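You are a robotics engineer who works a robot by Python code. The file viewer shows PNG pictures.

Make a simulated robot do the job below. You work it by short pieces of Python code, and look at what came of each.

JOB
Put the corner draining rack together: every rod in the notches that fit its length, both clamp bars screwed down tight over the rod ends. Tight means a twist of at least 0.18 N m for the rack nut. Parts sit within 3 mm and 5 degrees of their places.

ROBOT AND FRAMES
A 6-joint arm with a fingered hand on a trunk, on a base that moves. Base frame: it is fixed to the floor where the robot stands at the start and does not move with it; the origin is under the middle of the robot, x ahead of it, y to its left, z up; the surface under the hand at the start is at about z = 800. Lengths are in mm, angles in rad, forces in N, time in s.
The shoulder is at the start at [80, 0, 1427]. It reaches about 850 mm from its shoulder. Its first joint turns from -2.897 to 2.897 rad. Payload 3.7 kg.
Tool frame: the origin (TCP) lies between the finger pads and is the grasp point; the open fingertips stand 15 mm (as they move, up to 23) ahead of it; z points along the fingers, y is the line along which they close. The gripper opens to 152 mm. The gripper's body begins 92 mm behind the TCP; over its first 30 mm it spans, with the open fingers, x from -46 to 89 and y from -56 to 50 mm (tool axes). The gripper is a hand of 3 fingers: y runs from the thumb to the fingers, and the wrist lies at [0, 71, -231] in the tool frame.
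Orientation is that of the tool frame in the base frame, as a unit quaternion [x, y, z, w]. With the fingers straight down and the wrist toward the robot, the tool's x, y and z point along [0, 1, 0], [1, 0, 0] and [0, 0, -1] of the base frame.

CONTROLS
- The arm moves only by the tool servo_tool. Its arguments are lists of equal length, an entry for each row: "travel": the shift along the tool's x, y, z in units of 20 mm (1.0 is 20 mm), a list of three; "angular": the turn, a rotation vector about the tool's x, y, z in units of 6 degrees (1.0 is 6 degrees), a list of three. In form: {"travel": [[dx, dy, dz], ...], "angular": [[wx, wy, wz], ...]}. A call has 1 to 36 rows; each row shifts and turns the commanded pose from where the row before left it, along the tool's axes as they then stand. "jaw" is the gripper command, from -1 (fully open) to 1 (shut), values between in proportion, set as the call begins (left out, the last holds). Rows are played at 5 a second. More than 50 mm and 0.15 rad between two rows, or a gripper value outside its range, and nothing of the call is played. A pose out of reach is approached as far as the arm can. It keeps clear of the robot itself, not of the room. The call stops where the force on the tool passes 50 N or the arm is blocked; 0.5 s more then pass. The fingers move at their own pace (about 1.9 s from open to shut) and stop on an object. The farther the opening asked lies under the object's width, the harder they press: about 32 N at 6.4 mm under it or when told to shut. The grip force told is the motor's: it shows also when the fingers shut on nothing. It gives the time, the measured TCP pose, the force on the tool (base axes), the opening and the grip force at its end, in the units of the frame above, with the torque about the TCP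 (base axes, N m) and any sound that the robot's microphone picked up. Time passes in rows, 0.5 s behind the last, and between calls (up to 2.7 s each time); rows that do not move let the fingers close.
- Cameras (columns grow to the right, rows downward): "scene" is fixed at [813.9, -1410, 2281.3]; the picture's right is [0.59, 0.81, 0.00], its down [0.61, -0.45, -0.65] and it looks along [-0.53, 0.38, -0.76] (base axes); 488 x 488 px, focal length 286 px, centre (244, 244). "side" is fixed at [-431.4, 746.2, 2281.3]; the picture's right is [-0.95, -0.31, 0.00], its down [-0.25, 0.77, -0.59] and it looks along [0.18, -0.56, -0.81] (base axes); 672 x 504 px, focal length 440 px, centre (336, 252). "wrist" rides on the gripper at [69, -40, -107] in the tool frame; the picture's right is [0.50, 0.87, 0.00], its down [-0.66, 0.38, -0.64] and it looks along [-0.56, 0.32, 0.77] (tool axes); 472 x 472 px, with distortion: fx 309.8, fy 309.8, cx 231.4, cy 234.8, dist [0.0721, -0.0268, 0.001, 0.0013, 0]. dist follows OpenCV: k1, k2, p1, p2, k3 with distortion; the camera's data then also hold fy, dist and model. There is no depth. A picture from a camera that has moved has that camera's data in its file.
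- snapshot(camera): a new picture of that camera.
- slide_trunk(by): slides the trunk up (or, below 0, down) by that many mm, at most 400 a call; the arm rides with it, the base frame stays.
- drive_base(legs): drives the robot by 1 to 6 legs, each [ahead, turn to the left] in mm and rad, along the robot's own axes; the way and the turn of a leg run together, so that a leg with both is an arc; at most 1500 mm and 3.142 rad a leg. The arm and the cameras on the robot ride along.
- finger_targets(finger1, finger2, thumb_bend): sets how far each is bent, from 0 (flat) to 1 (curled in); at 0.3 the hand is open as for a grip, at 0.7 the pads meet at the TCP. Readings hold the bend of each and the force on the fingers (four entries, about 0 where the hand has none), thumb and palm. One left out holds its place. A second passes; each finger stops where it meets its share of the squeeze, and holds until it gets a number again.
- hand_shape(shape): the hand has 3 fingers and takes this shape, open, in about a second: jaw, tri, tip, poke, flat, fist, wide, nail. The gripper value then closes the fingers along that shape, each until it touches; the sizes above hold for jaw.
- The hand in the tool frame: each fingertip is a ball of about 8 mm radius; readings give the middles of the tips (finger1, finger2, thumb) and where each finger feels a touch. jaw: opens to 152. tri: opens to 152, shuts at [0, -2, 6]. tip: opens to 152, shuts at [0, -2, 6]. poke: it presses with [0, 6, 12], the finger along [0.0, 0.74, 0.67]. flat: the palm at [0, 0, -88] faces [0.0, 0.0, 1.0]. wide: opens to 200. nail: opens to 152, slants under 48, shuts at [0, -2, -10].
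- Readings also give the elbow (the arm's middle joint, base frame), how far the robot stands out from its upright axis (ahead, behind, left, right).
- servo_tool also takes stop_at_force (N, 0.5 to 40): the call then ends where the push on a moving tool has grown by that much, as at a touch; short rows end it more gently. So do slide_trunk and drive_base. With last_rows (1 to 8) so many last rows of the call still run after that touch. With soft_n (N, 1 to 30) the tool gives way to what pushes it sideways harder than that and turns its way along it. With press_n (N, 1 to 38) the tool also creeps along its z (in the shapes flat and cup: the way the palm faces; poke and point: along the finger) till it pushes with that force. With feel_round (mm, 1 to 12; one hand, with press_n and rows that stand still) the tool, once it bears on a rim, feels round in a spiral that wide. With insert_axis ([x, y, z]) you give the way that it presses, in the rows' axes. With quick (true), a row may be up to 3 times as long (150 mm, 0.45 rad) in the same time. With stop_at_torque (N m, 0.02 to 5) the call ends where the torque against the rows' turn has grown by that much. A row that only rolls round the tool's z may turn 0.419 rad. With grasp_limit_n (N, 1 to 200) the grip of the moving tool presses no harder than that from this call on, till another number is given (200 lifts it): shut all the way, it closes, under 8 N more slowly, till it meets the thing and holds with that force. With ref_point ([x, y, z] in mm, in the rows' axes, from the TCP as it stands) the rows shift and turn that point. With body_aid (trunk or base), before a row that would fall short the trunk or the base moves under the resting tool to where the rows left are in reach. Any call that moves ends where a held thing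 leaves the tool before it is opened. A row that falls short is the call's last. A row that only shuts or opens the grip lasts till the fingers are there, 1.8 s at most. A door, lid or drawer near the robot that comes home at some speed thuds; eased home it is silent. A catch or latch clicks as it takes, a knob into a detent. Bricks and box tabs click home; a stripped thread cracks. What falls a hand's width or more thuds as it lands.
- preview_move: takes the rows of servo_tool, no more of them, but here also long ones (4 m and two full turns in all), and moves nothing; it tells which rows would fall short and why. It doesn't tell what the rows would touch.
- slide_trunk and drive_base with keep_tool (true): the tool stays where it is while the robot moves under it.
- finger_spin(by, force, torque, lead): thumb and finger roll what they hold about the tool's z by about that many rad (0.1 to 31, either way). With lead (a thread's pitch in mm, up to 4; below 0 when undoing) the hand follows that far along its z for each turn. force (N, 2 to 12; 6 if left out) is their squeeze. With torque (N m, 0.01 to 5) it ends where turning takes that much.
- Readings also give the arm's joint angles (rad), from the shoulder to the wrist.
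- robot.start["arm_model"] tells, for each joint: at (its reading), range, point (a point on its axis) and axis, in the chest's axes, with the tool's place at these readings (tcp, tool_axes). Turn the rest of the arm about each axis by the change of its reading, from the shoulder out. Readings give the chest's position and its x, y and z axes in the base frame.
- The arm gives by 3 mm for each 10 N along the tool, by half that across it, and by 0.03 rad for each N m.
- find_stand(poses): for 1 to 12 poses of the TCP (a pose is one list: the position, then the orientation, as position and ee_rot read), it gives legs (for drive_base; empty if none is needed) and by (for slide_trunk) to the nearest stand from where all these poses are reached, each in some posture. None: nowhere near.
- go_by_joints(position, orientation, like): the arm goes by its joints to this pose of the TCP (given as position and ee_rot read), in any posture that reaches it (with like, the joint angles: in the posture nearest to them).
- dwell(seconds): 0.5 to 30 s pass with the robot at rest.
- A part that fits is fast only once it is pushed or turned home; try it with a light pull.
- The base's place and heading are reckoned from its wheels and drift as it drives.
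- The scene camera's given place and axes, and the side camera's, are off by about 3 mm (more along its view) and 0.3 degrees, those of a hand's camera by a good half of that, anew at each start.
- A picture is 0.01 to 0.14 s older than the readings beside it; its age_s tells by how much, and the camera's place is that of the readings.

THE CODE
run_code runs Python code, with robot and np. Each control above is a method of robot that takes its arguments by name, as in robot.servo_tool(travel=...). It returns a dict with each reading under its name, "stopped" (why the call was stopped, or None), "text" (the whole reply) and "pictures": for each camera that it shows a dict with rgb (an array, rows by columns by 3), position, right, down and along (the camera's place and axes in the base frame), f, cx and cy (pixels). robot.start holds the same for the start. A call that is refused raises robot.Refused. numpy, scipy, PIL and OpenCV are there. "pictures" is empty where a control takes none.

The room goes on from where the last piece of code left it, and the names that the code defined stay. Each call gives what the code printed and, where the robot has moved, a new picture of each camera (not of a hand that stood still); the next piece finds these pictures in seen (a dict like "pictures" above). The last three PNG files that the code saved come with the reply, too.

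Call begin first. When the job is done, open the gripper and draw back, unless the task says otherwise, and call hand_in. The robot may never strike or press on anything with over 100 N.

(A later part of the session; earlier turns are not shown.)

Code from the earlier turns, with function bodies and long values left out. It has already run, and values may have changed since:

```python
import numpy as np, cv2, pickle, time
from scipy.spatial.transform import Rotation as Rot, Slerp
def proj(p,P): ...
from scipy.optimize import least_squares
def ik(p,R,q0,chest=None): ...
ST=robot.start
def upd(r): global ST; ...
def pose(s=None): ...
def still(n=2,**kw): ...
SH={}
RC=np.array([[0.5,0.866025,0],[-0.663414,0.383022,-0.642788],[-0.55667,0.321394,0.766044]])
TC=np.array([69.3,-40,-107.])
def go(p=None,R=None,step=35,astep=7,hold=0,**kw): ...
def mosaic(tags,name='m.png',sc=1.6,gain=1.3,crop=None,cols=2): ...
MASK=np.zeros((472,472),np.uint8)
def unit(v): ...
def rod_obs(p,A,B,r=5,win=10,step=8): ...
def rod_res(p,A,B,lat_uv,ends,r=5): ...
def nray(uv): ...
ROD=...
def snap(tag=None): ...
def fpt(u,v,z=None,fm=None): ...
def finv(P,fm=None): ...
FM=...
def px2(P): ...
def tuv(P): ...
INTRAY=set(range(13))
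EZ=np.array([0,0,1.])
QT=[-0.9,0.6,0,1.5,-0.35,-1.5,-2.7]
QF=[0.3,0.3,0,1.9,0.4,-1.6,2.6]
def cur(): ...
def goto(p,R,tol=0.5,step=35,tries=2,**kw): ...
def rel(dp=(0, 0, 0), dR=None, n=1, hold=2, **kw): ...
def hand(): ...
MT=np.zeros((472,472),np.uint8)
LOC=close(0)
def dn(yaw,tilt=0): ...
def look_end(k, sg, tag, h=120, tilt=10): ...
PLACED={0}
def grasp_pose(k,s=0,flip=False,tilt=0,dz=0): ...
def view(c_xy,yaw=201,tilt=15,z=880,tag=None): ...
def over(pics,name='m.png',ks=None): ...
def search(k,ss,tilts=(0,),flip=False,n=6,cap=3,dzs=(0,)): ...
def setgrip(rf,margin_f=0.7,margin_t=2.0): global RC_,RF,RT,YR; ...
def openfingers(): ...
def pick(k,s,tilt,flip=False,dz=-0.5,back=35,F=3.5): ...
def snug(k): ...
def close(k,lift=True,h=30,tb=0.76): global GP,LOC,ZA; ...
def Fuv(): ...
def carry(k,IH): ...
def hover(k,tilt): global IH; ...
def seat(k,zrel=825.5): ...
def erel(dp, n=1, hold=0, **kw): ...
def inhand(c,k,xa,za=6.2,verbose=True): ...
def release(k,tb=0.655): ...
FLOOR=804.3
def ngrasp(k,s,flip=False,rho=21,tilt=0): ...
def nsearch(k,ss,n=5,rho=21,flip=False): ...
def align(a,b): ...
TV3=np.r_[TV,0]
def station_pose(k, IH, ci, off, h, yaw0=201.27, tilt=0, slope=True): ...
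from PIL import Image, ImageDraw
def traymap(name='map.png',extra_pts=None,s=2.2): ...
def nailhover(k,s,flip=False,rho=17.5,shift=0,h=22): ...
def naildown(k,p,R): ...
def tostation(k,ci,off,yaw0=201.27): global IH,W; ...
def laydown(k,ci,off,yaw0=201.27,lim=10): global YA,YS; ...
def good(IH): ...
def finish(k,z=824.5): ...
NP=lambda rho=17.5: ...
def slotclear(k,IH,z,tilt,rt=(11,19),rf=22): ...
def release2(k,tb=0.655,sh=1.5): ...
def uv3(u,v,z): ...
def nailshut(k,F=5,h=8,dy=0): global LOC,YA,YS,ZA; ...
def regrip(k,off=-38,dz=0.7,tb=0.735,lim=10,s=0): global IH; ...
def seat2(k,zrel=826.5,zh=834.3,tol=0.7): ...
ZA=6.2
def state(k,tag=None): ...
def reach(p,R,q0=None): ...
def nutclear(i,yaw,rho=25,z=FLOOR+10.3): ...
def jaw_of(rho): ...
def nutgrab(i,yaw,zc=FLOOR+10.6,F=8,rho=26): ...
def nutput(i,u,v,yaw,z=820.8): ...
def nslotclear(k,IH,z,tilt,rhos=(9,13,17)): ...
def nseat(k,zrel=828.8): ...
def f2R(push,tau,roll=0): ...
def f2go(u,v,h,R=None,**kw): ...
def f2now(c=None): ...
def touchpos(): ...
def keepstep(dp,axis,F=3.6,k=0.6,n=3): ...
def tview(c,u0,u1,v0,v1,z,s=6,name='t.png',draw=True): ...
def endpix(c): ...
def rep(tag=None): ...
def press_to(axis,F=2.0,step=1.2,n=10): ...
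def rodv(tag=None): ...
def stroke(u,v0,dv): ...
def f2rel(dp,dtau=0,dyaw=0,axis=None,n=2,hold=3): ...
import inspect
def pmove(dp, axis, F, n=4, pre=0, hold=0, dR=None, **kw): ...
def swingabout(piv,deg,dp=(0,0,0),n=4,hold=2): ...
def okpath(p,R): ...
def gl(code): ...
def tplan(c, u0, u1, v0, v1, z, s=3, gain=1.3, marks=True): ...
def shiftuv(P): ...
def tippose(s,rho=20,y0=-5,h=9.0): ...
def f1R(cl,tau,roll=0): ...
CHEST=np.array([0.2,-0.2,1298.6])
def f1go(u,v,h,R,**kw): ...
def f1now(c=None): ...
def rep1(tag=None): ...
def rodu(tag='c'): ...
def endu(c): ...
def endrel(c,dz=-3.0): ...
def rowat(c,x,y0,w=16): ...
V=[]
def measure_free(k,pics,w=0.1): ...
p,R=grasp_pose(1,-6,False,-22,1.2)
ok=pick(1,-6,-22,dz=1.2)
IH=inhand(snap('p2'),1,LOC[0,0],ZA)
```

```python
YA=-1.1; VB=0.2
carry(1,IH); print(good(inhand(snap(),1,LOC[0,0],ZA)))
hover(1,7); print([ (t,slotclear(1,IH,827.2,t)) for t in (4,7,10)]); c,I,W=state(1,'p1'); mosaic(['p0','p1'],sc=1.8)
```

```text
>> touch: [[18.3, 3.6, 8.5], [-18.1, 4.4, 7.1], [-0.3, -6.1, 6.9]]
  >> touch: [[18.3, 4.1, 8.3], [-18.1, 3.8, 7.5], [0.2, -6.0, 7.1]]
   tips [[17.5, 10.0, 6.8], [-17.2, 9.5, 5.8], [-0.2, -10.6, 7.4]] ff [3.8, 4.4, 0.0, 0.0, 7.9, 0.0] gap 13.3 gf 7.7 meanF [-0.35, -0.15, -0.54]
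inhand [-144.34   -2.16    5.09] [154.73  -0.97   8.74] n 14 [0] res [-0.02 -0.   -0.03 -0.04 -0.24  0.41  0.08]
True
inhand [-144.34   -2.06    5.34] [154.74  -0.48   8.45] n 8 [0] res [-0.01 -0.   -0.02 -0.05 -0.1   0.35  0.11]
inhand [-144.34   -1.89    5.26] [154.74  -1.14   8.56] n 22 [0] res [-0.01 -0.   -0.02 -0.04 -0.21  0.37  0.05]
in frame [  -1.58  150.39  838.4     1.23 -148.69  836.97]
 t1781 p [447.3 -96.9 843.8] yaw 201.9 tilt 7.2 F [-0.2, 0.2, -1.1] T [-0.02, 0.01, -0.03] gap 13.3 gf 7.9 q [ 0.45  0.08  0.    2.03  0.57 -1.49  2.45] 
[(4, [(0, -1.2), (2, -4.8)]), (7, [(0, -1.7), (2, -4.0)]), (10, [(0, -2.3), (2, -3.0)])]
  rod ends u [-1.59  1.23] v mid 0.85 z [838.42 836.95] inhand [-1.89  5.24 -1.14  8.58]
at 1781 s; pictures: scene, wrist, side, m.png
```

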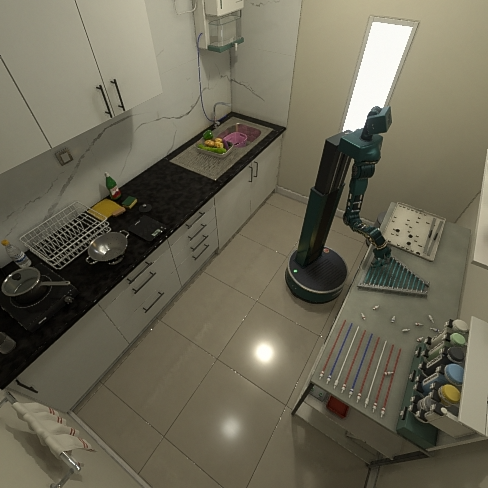

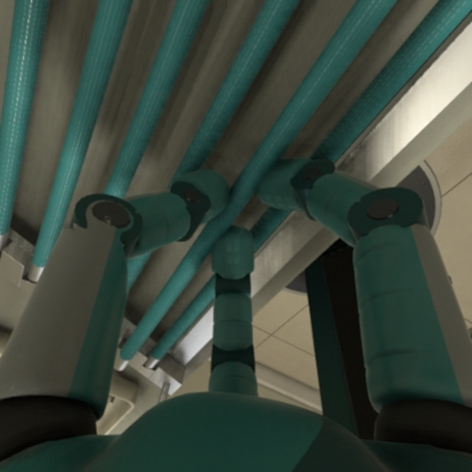

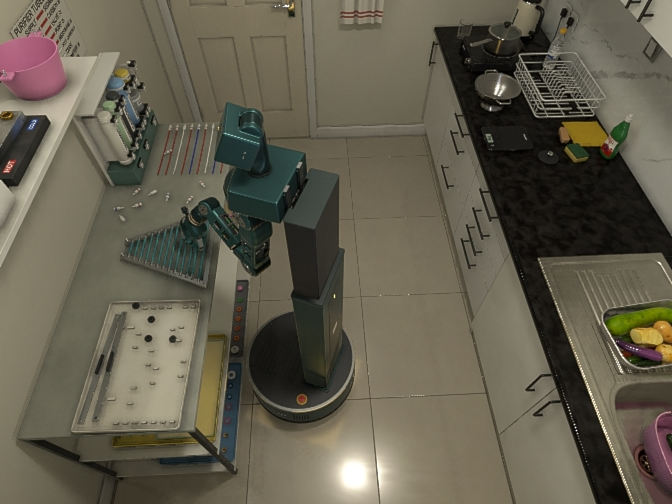

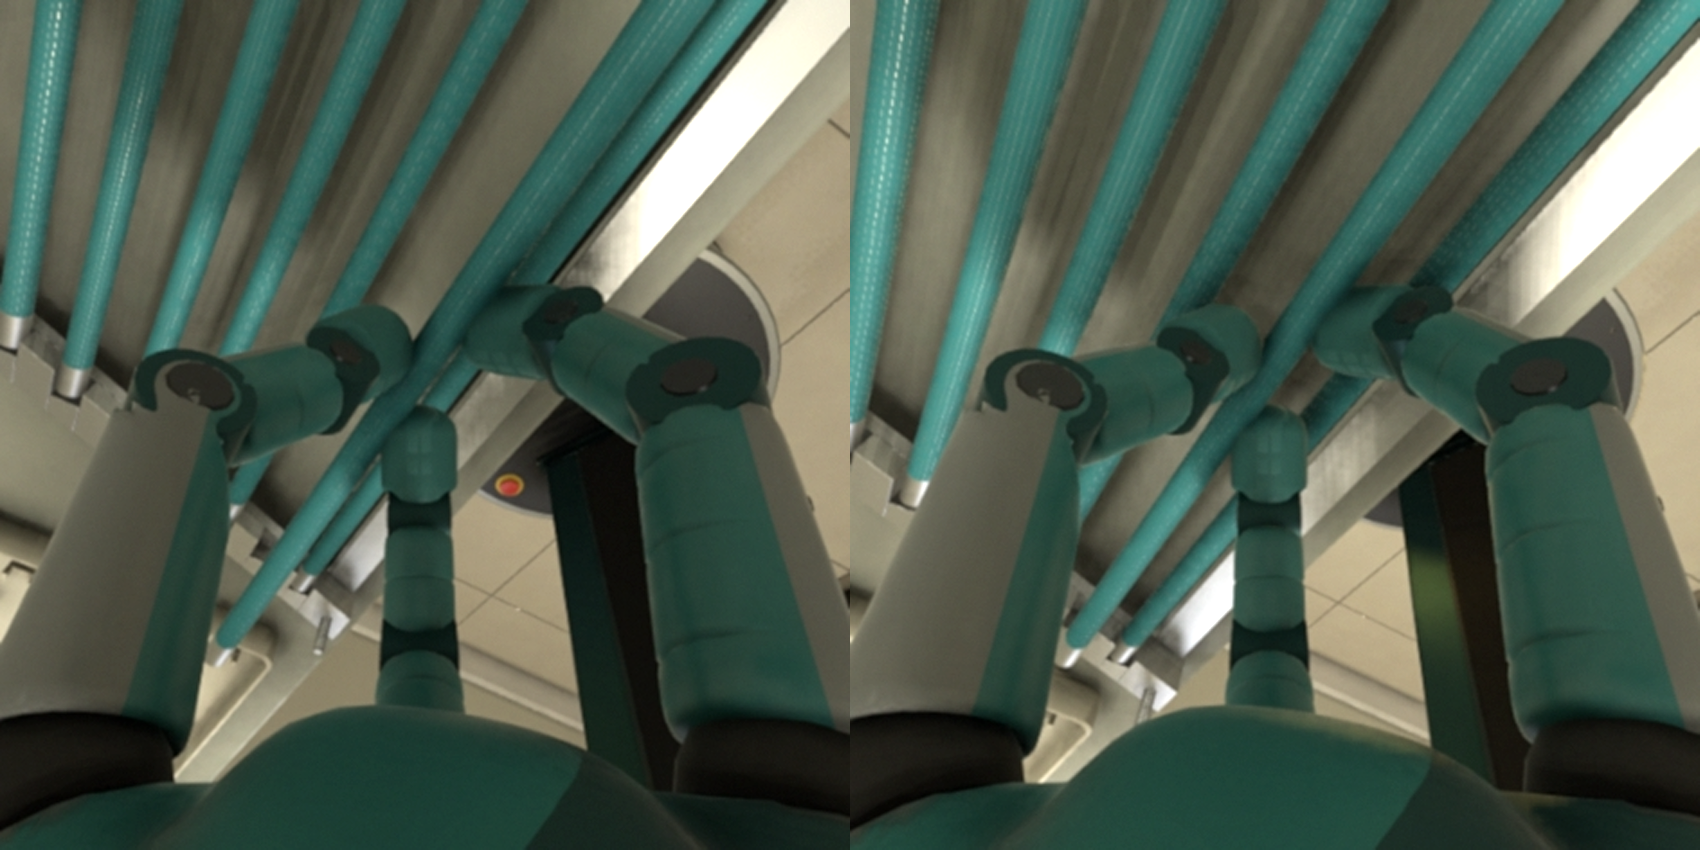

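```python
ok=seat2(1,827.8); print(ok); mosaic(['p0','p1'],sc=4,crop=(60,280,240,420))
```

```text
rod ends u [-1.58  1.23] v mid 0.85 z [838.4  836.97] inhand [-1.89  5.26 -1.14  8.56]
  >> touch: [[17.6, 3.3, 8.6], [-17.8, 4.1, 7.3], [0.1, -5.8, 6.8]]
  rod ends u [ 0.11 -0.03] v mid 0.39 z [835.07 834.87] inhand [-1.93  5.18 -1.1   8.64]
  >> touch: [[17.3, 4.6, 7.8], [-17.1, 3.9, 6.5], [0.0, -5.6, 6.2]]
  rod ends u [0.33 0.05] v mid 0.39 z [830.61 830.09] inhand [-1.94  5.19 -1.1   8.63]
  >> touch: [[17.7, 4.7, 6.6], [-17.3, 4.9, 7.7], [0.5, -5.9, 7.9]]
  rod ends u [1.04 1.03] v mid -0.56 z [826.97 826.77] inhand [-1.9   5.25 -1.18  8.57]
   tips [[17.5, 10.0, 6.8], [-17.2, 9.5, 5.8], [-0.2, -10.6, 7.4]] ff [4.1, 4.5, 0.0, 0.0, 8.1, 0.0] gap 13.3 gf 8.3 meanF [0.7, 0.25, -0.45]
True
at 1784 s; pictures: scene, wrist, side, m.png
```

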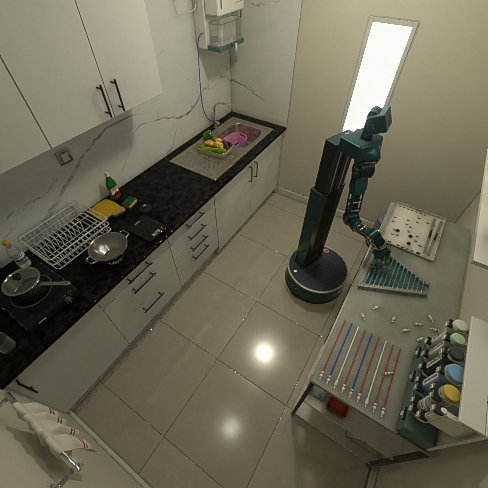

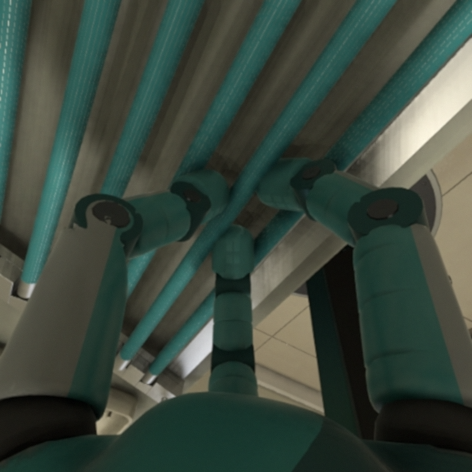

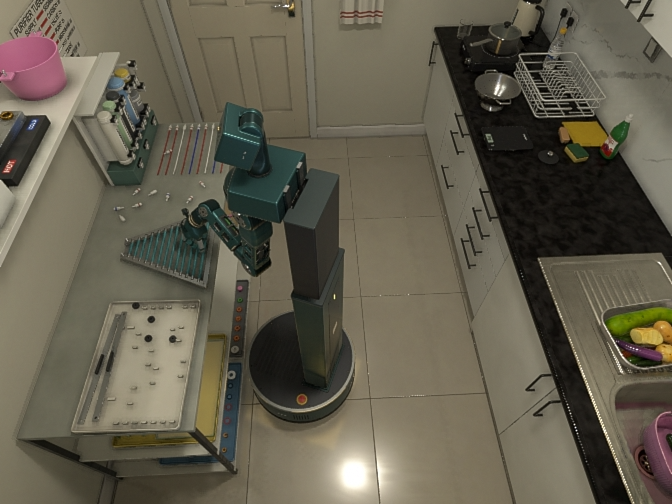

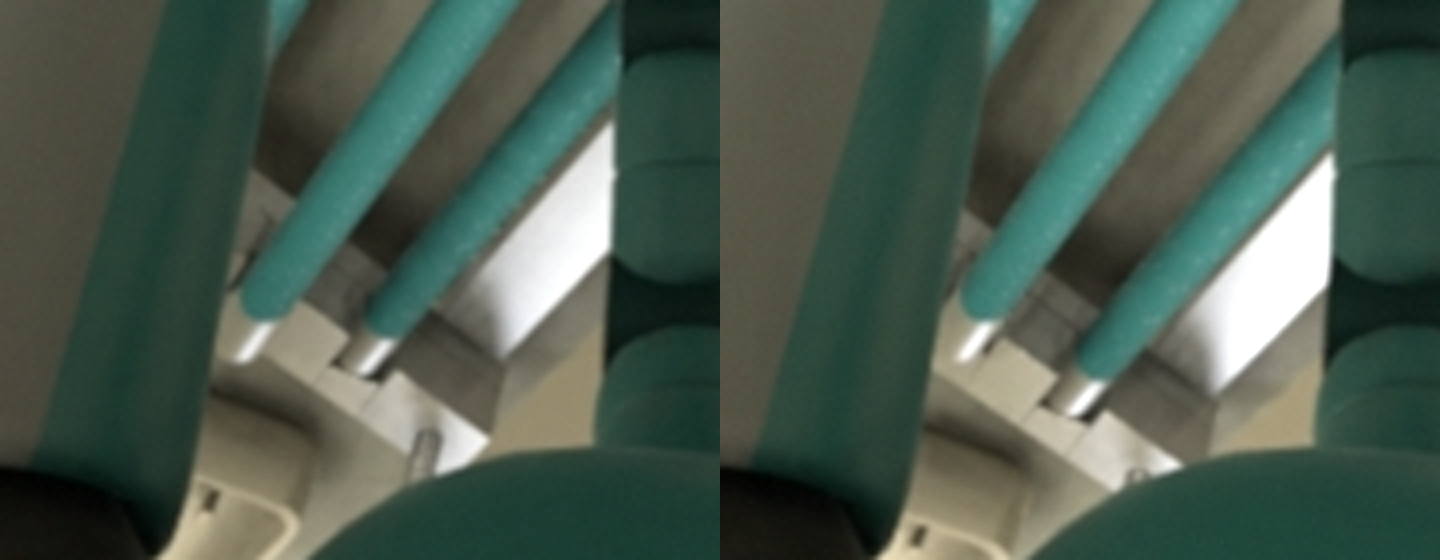

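```python
release2(1,tb=0.672,sh=1.0); print(PLACED,INTRAY)
upd(robot.hand_shape(shape='tip')); still(2,jaw=-1)
FV=[]
for k,sg in ((-1,1),(2,1),(5,1),(8,1),(12,1),(12,-1),(8,-1),(5,-1),(2,-1),(-1,-1)):
    try:
        c,p=look_end(k,sg,'f%d%s'%(k,'p' if sg>0 else 'm'),h=130); FV.append('f%d%s'%(k,'p' if sg>0 else 'm'))
    except Exception as ex: print(k,sg,ex)
mosaic(FV[:6],'a.png',sc=1.35,cols=3); mosaic(FV[6:],'b.png',sc=1.5,cols=2)
```

```text
>> touch: [[21.7, 14.6, 7.2], [-20.2, 10.1, 8.0], -]
  >> touch: [[22.3, 20.0, 5.9], [-22.0, 20.7, 7.2], -]
   tips [[19.0, 11.4, 6.2], [-17.9, 9.4, 6.2], [0.1, -15.2, 7.1]] ff [0.8, 1.2, 0.0, 0.0, 0.0, 0.0] gap 16.6 gf 0.8 meanF [1.51, 0.39, 1.56]
  >> touch: [-, [-20.4, 19.6, 8.4], -] | stopped in row 2: the held thing left the tool; the commanded pose is 
{0, 1, 2, 3, 4, 5, 6, 7, 8, 9, 10, 11, 12} set()
-1 1 path bad 13.284111209796393 0.0926316873173012 [ 0.24 -0.31  0.    2.57  0.76 -1.7   2.41]
at 1804 s; pictures: scene, wrist, side, a.png, b.png
```

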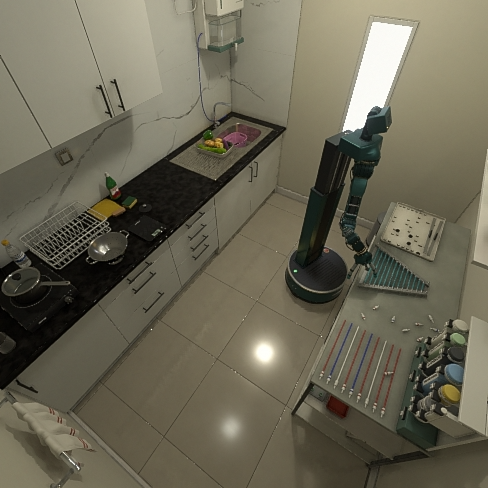

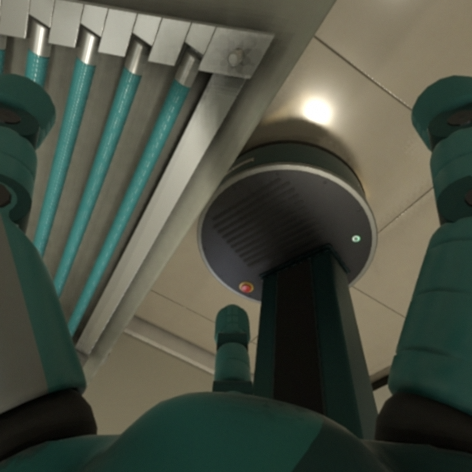

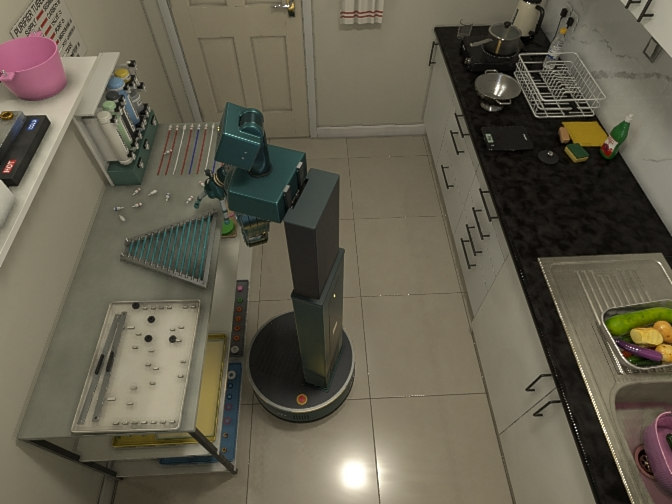

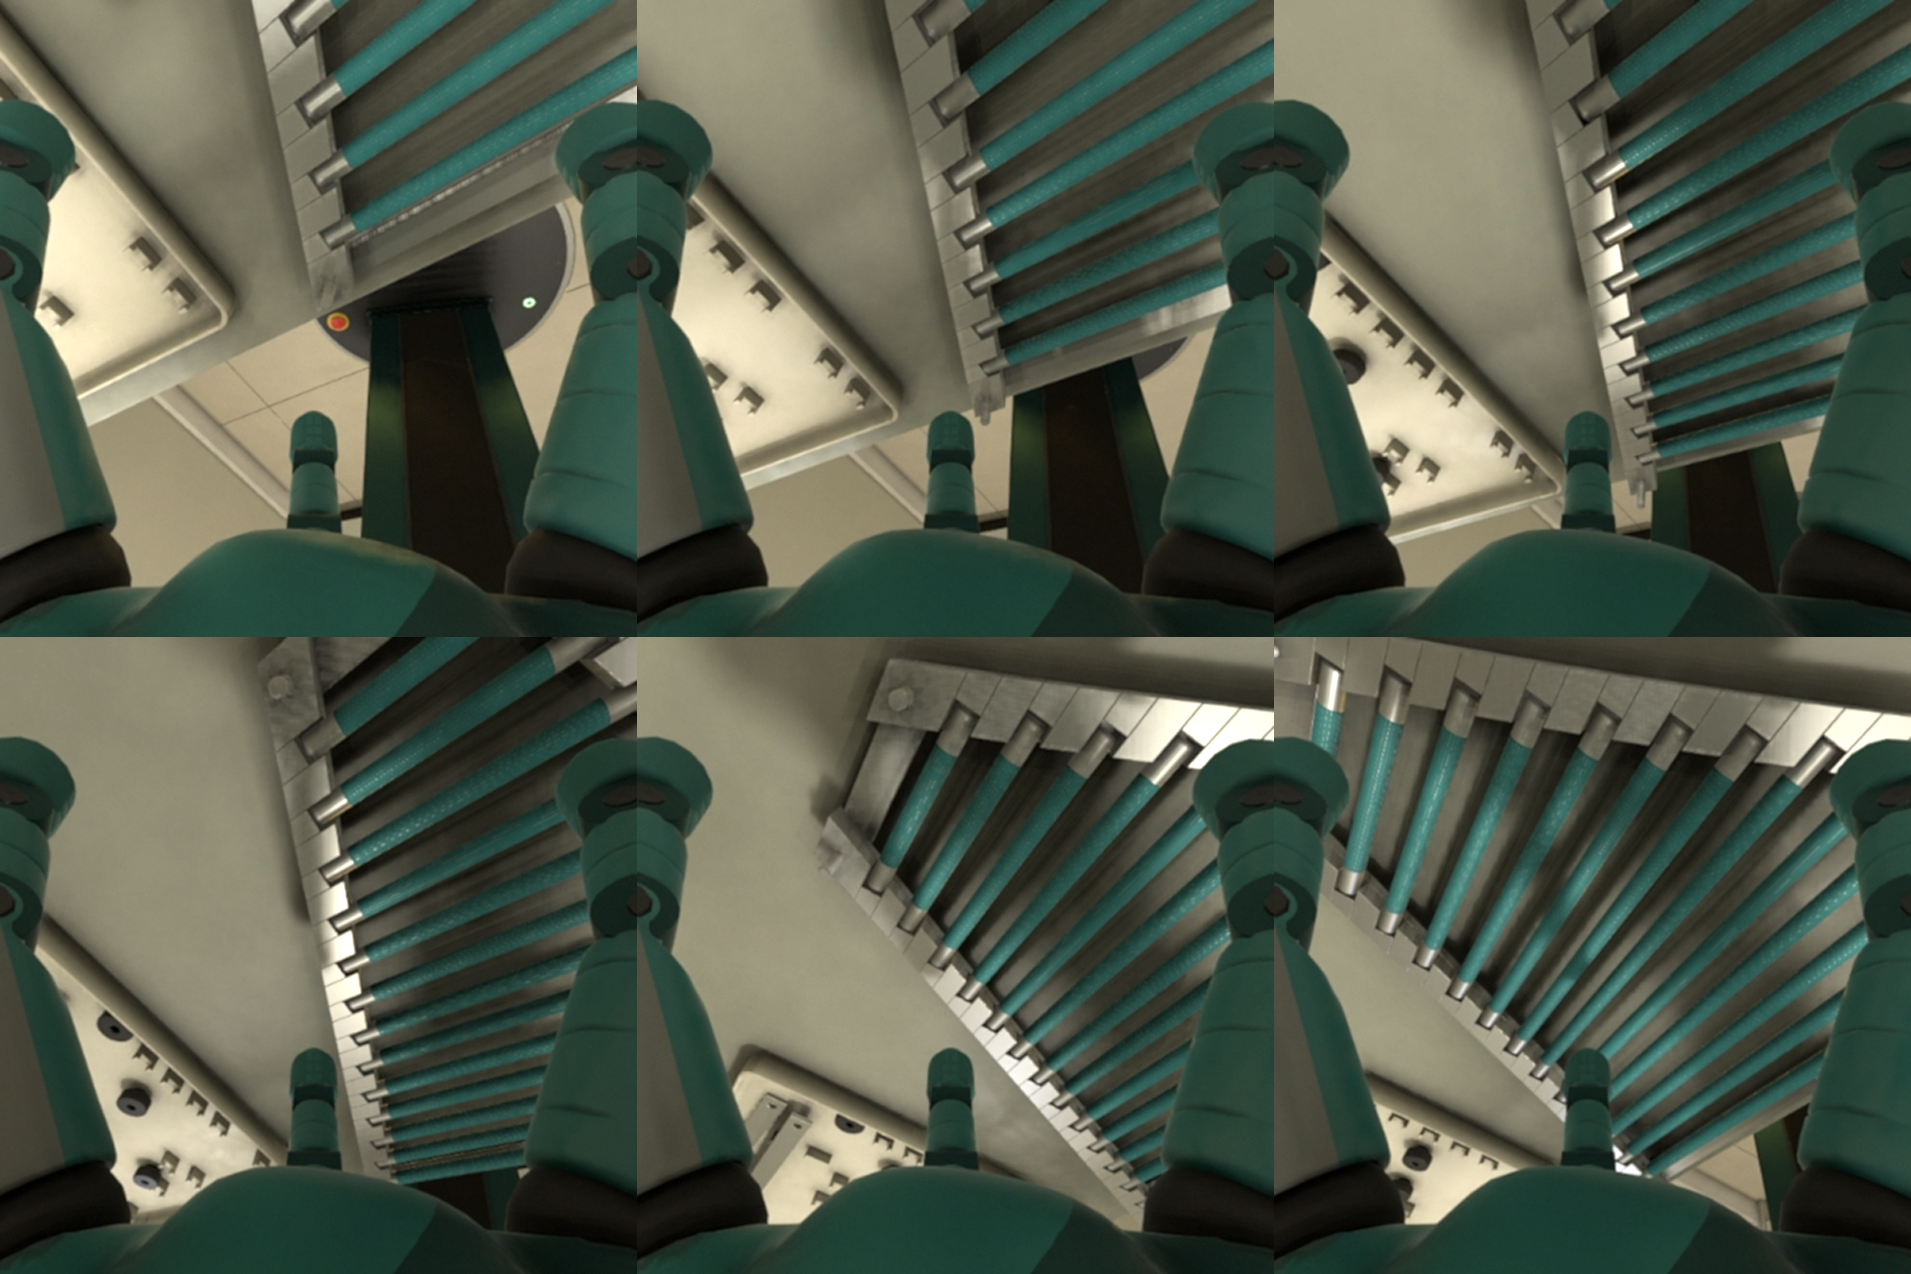

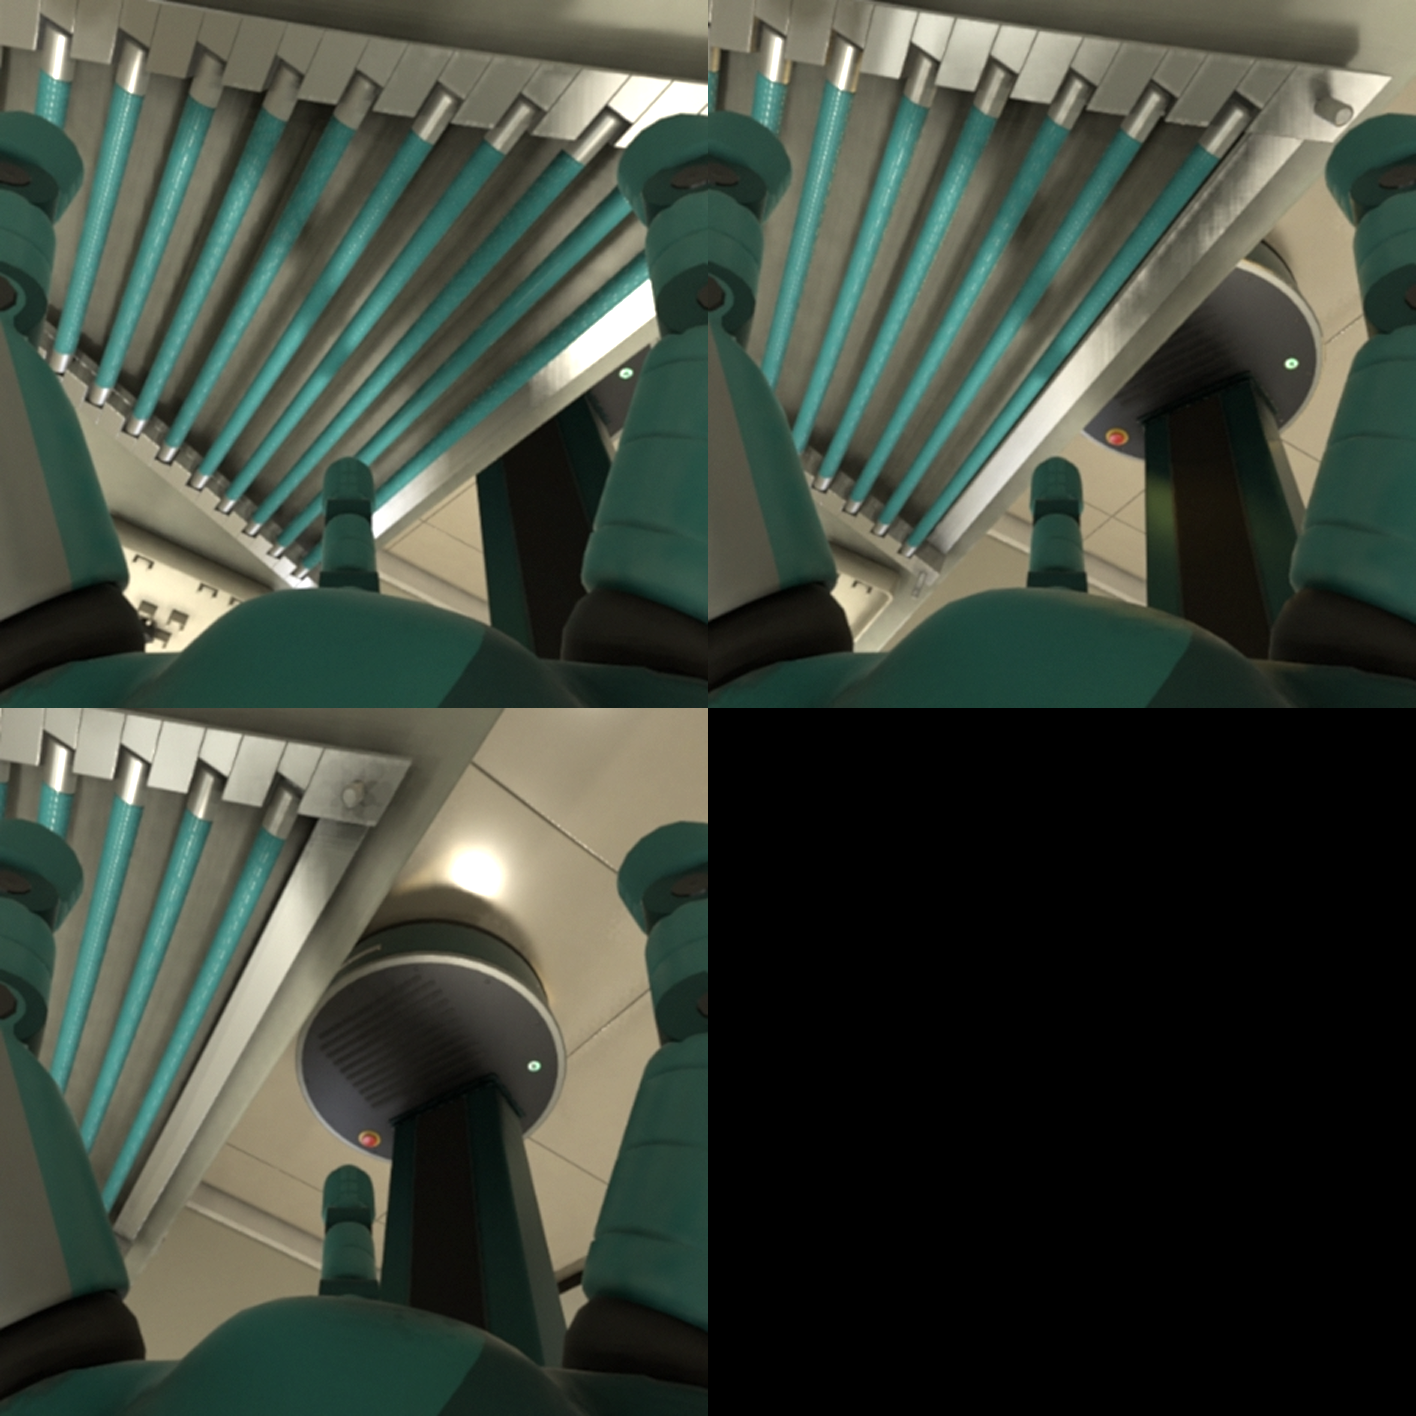

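```python
pics=[SH[t] for t in FV]
for c in pics: c['mask']=MT
for k in range(13):
    hl=(322-22*k-0.9)/2; A=fpt(k*FM[4],hl,822.7); B=fpt(k*FM[4],-hl,822.7)
    ob=[rod_obs(c,A,B,r=4.7,win=8,step=10) for c in pics]
    use=[(c,o) for c,o in zip(pics,ob) if len(o[0])>0]
    def f(x): return np.concatenate([rod_res(c,x[:3],x[3:],[l[3] for l in o[0]],o[1],4.7) for c,o in use]+[(x-np.r_[A,B])*0.02])
    r=least_squares(f,np.r_[A,B],loss='soft_l1',f_scale=0.5); Q=r.x.reshape(2,3); q=np.array([finv(P) for P in Q])
    print(k,len(use),'du',np.round(q[:,0]-k*FM[4],1),'dv mid %.1f'%q[:,1].mean(),'z',np.round(Q[:,2],1))
STUD=np.array([[-25.5,188.5],[322.4,37.4],[-25.5,-188.5],[322.4,-37.4]])
ims=[]
for s in STUD:
    row=[]
    for t in FV:
        px=proj(SH[t],fpt(s[0],s[1],845))
        if 15<px[0]<457 and 15<px[1]<400 and len(row)<5:
            x,y=int(px[0]),int(px[1]); im=np.zeros((60,60,3),np.uint8); sub=SH[t]['rgb'][max(0,y-30):y+30,max(0,x-30):x+30]; im[max(0,30-y):max(0,30-y)+sub.shape[0],max(0,30-x):max(0,30-x)+sub.shape[1]]=sub
            im=cv2.resize(np.clip(im*1.4,0,255).astype(np.uint8),None,fx=6,fy=6,interpolation=cv2.INTER_CUBIC)
            for z in (827.3,852):
                q=proj(SH[t],fpt(s[0],s[1],z)); cv2.circle(im,(int((q[0]-x+30.5)*6),int((q[1]-y+30.5)*6)),3,(255,0,0),-1)
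            cv2.putText(im,t,(5,20),0,0.7,(255,255,0),2); row.append(im)
    while len(row)<5: row.append(np.zeros((360,360,3),np.uint8))
    ims.append(np.hstack(row))
Image.fromarray(np.vstack(ims)).save('a.png')
```

```text
0 7 du [-0.9 -0.8] dv mid 1.1 z [823.5 822.8]
1 8 du [0.7 0.8] dv mid 0.4 z [823.6 823.7]
2 8 du [0.3 0.5] dv mid -0.6 z [823.3 823.6]
3 8 du [0.2 0.6] dv mid -0.6 z [823.  823.4]
4 6 du [-1.1 -0.7] dv mid -1.1 z [823.1 823.7]
5 7 du [0.7 0.8] dv mid -1.0 z [823.3 823.2]
6 6 du [-1.  -0.7] dv mid -0.2 z [823.  822.9]
7 5 du [-0.8 -0.3] dv mid -0.1 z [823.1 822.2]
8 5 du [-0.9 -0.3] dv mid 0.2 z [822.8 823. ]
9 4 du [0.4 0.4] dv mid 0.2 z [824.8 823. ]
10 3 du [1.1 1. ] dv mid 0.5 z [823.4 823.8]
11 3 du [1.1 0.8] dv mid 0.2 z [823.2 823.8]
12 3 du [-0.1 -0.6] dv mid -0.3 z [822.7 823.4]
at 1804 s; pictures: a.png
```

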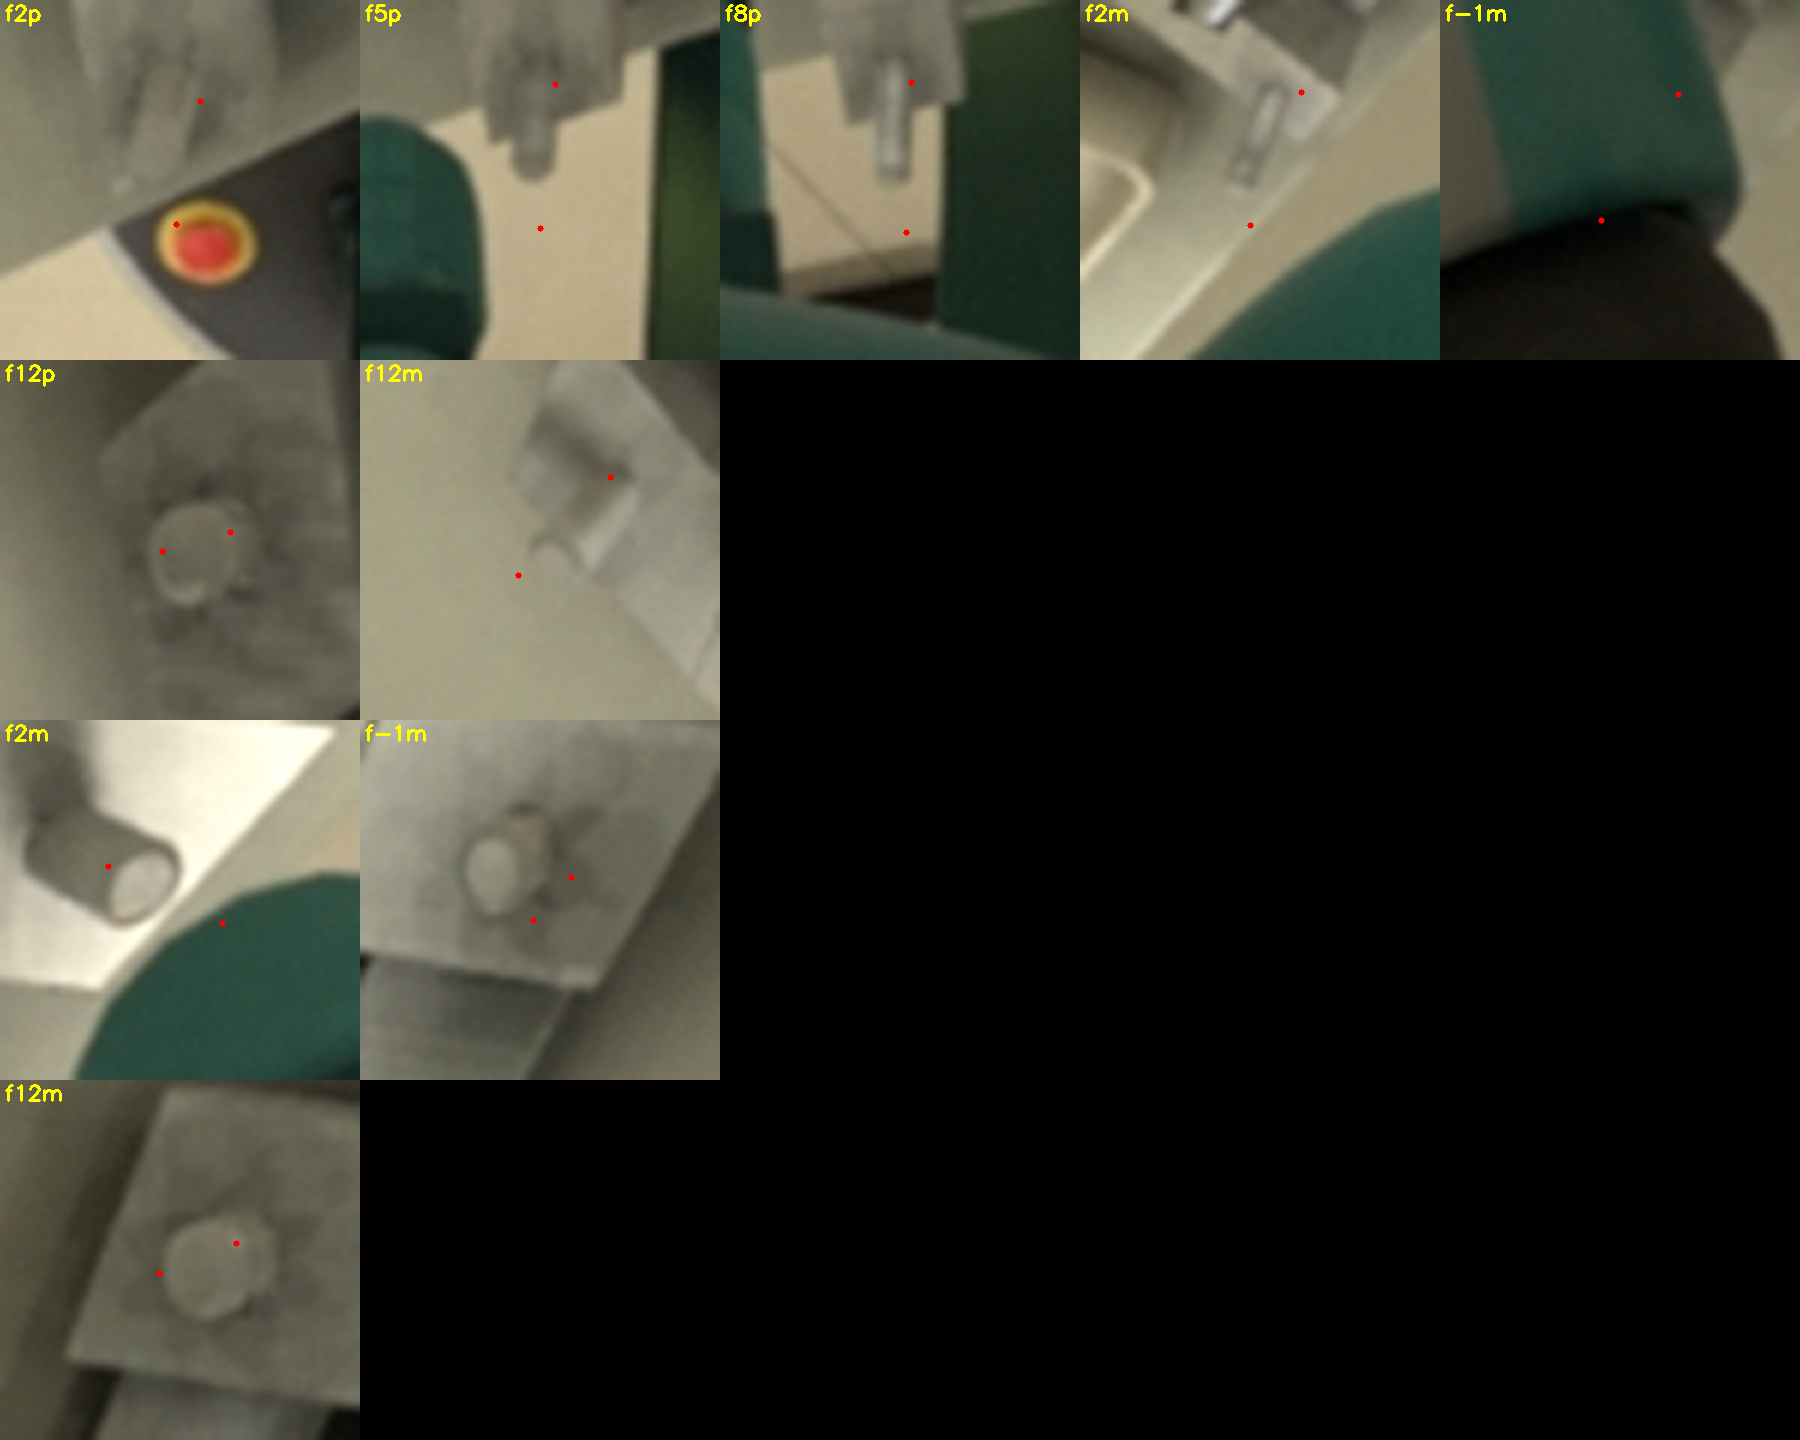

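```python
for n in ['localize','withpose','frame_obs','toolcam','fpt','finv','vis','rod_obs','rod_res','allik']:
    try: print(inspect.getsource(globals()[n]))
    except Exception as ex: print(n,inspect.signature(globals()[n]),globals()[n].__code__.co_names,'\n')
print(FM,tuv(fpt(0,0)))
for dz in (-70,0,70,130,180):
    out=[]
    for nm,P,yw,q0 in (('L',fpt(149,112,846),87.8,QT),('L',fpt(149,112,846),267.8,QF),('R',fpt(149,-112,846),134.8,QT),('b0',uv3(623,231,832),201.3,QT),('b1',uv3(646,235,823),201.3,QT)):
        q,e_=ik(P,dn(yw,0),q0,chest=np.array([0.2,-0.2,1298.6+dz])); q2,e2=ik(P+[0,0,40],dn(yw,0),q0,chest=np.array([0.2,-0.2,1298.6+dz]))
        out.append('%s%d e%.0f/%.0f %s'%(nm,yw,e_,e2,np.round(q2[3:],2).tolist()))
    print(dz,out)
```

```text
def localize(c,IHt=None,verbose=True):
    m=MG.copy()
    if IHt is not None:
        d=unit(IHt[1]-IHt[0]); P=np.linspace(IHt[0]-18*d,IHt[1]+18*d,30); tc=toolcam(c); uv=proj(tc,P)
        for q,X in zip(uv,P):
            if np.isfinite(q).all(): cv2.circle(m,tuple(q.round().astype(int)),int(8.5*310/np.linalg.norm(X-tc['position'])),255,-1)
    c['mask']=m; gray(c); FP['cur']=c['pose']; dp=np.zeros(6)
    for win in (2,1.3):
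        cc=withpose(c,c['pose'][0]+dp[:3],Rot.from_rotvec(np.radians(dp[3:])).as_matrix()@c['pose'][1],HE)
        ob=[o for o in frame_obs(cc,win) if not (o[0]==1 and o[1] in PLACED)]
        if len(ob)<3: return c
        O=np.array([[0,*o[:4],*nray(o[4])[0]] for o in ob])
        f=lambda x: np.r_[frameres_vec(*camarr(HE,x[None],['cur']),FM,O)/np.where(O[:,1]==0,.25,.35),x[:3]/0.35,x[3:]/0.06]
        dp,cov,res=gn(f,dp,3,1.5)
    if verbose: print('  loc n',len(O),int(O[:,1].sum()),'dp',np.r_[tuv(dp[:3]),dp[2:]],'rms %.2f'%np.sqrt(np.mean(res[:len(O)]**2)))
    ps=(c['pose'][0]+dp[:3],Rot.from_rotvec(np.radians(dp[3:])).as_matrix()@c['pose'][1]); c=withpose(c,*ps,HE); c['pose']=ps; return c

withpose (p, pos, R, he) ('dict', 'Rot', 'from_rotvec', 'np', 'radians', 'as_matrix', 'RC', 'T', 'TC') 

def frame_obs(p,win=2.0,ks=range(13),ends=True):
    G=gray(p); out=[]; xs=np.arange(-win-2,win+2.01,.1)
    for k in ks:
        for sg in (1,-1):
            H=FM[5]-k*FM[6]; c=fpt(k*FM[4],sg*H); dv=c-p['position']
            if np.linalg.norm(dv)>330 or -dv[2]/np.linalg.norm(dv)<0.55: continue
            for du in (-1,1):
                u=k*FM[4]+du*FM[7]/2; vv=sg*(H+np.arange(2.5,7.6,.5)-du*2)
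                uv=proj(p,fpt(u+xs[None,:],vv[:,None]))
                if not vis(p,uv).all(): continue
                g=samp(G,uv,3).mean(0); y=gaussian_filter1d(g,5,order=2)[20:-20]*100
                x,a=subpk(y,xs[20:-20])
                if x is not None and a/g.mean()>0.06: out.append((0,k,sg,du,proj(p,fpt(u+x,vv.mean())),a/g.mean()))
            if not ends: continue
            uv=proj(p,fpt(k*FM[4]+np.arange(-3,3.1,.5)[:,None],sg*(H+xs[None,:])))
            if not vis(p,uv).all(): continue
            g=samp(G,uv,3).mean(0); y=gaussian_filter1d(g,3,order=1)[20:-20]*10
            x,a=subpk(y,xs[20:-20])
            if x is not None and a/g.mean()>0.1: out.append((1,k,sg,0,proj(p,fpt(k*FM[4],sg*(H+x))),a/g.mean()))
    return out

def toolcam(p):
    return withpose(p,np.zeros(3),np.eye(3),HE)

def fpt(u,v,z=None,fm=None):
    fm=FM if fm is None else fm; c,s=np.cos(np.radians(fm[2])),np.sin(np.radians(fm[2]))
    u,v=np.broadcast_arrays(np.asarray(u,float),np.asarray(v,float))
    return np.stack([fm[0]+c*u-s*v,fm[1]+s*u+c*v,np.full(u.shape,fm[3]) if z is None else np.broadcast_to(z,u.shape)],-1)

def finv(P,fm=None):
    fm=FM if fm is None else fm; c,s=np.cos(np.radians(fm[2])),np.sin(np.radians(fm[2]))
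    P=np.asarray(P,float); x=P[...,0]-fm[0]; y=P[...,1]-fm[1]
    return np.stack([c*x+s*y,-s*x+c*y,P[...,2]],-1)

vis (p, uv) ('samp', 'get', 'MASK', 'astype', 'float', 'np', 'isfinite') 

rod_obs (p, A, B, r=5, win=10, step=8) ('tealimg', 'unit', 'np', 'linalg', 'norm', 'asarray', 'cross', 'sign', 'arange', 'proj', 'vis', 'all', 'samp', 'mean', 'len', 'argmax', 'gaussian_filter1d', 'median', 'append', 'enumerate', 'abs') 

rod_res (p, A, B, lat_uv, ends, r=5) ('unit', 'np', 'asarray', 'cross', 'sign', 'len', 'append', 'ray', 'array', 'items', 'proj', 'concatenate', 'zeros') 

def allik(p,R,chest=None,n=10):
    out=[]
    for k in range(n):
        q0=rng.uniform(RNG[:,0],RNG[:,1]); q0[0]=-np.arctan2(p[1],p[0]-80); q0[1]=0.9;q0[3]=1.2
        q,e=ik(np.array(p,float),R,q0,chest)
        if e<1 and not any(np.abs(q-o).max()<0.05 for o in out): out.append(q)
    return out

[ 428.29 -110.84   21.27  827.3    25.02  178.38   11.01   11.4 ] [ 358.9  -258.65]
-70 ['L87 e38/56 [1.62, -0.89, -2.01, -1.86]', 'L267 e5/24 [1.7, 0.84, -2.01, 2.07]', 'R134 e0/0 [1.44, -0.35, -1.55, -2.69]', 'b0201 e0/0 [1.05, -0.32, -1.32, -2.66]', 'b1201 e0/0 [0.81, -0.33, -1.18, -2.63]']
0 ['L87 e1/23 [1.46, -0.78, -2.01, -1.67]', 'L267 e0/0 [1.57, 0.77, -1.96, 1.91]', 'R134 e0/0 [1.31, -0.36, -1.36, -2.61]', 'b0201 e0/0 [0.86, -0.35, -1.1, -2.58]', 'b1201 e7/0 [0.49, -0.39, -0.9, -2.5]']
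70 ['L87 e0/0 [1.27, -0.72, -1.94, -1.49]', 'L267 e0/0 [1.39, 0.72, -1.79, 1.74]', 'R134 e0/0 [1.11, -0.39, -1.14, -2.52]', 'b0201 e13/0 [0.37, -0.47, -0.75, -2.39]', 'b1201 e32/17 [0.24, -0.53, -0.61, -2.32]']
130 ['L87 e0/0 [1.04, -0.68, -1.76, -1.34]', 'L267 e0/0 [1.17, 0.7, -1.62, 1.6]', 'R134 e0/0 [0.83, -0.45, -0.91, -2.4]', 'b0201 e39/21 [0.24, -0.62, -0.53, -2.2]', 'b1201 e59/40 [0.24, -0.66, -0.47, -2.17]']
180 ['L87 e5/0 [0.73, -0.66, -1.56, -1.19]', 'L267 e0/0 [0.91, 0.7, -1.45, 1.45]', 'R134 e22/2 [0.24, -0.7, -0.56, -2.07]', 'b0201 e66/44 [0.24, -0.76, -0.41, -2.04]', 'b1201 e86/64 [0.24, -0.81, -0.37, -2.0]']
at 1804 s; pictures: none, as the robot has not moved
```

```python
def trunk(level):
    # level: mm above the height that I used for the rods
    global CHEST
    by=level-(CHEST[2]-1298.6)
    if abs(by)>1: upd(robot.slide_trunk(by=float(by))); CHEST=np.array([0.2,-0.2,1298.6+level])
    print('trunk',ST['chest position'],ST['trunk travel left (down, up)'])
OPEN=np.array([[73,42,14],[-73,42,14],[0,-84,14],[69,-40,-90]])
def look_at(P,yaw,tilt,px=(236,110),dist=150,tag=None,minz=862,lean=0):
    R=dn(yaw,tilt)@Rot.from_euler('y',lean,degrees=True).as_matrix(); v=unit(R@RC.T@nray(list(px))[0])
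    for d in np.arange(dist,260,4):
        p=P-v*d-R@TC
        if (OPEN@R.T+p)[:,2].min()>minz: break
    p0,R0=cur()
    if not okpath(p,R): print('skip',tag,reach(p,R)); return None
    goto(p,R,tries=1); c=snap(tag); c['mask']=MT; return c
STUD=np.array([[-21.1,187.7],[321.4,37],[-21.1,-187.7],[321.4,-37]]); SZ=846.5
SP={i:[] for i in range(4)}
erel((0,0,30),n=2,hold=0)
def studviews(i,lst):
    for j,(yw,tl,px) in enumerate(lst):
        c=look_at(fpt(*STUD[i],SZ),yw,tl,px,120,'s%d_%d'%(i,len(SP[i])))
        if c is not None: SP[i].append(c)
studviews(2,[(190,10,(236,90)),(200,0,(236,230)),(215,10,(130,150)),(175,10,(340,150))])
trunk(-70)
studviews(3,[(190,10,(236,90)),(200,15,(236,230)),(215,20,(130,150)),(195,20,(340,150))])
studviews(1,[(205,10,(236,90)),(205,15,(236,230)),(225,20,(130,150)),(205,20,(340,150))])
erel((0,0,20),n=2,hold=0); go(uv3(480,-130,900),dn(225,5)); trunk(130)
studviews(0,[(225,10,(236,90)),(225,0,(236,230)),(250,5,(130,150)),(225,0,(340,150))])
def studsheet(name='a.png',rad=24,sc=8):
    rows=[]
    for i in range(4):
        row=[]
        for c in SP[i][:4]:
            px=proj(c,fpt(*STUD[i],SZ)); x,y=int(px[0]),int(px[1]); sub=c['rgb'][y-rad:y+rad,x-rad:x+rad].astype(float)
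            lo,hi=np.percentile(sub,[1,99.5]); im=cv2.resize(np.clip((sub-lo)/(hi-lo)*255,0,255).astype(np.uint8),None,fx=sc,fy=sc,interpolation=cv2.INTER_CUBIC)
            for z in (827.3,SZ):
                a=np.linspace(0,2*np.pi,13)[:-1]; q=proj(c,fpt(STUD[i,0]+SR*np.cos(a),STUD[i,1]+SR*np.sin(a),z))
                for w in q: cv2.circle(im,(int((w[0]-x+rad+.5)*sc),int((w[1]-y+rad+.5)*sc)),2,(255,0,0) if z>830 else (0,0,255),-1)
            row.append(im)
        while len(row)<4: row.append(np.zeros((2*rad*sc,2*rad*sc,3),np.uint8))
        rows.append(np.hstack(row))
    Image.fromarray(np.vstack(rows)).save(name)
SR=3.0; studsheet()
```

```text
trunk [-1.0, -0.4, 1227.9] [-588.0, 252.0]
skip s3_0 (0.0, array([ 0.03,  0.82,  0.  ,  1.2 ,  0.17, -1.16,  2.94]))
trunk [1.3, 0.1, 1425.8] [-788.0, 52.0]
at 1834 s; pictures: scene, wrist, side, a.png
```

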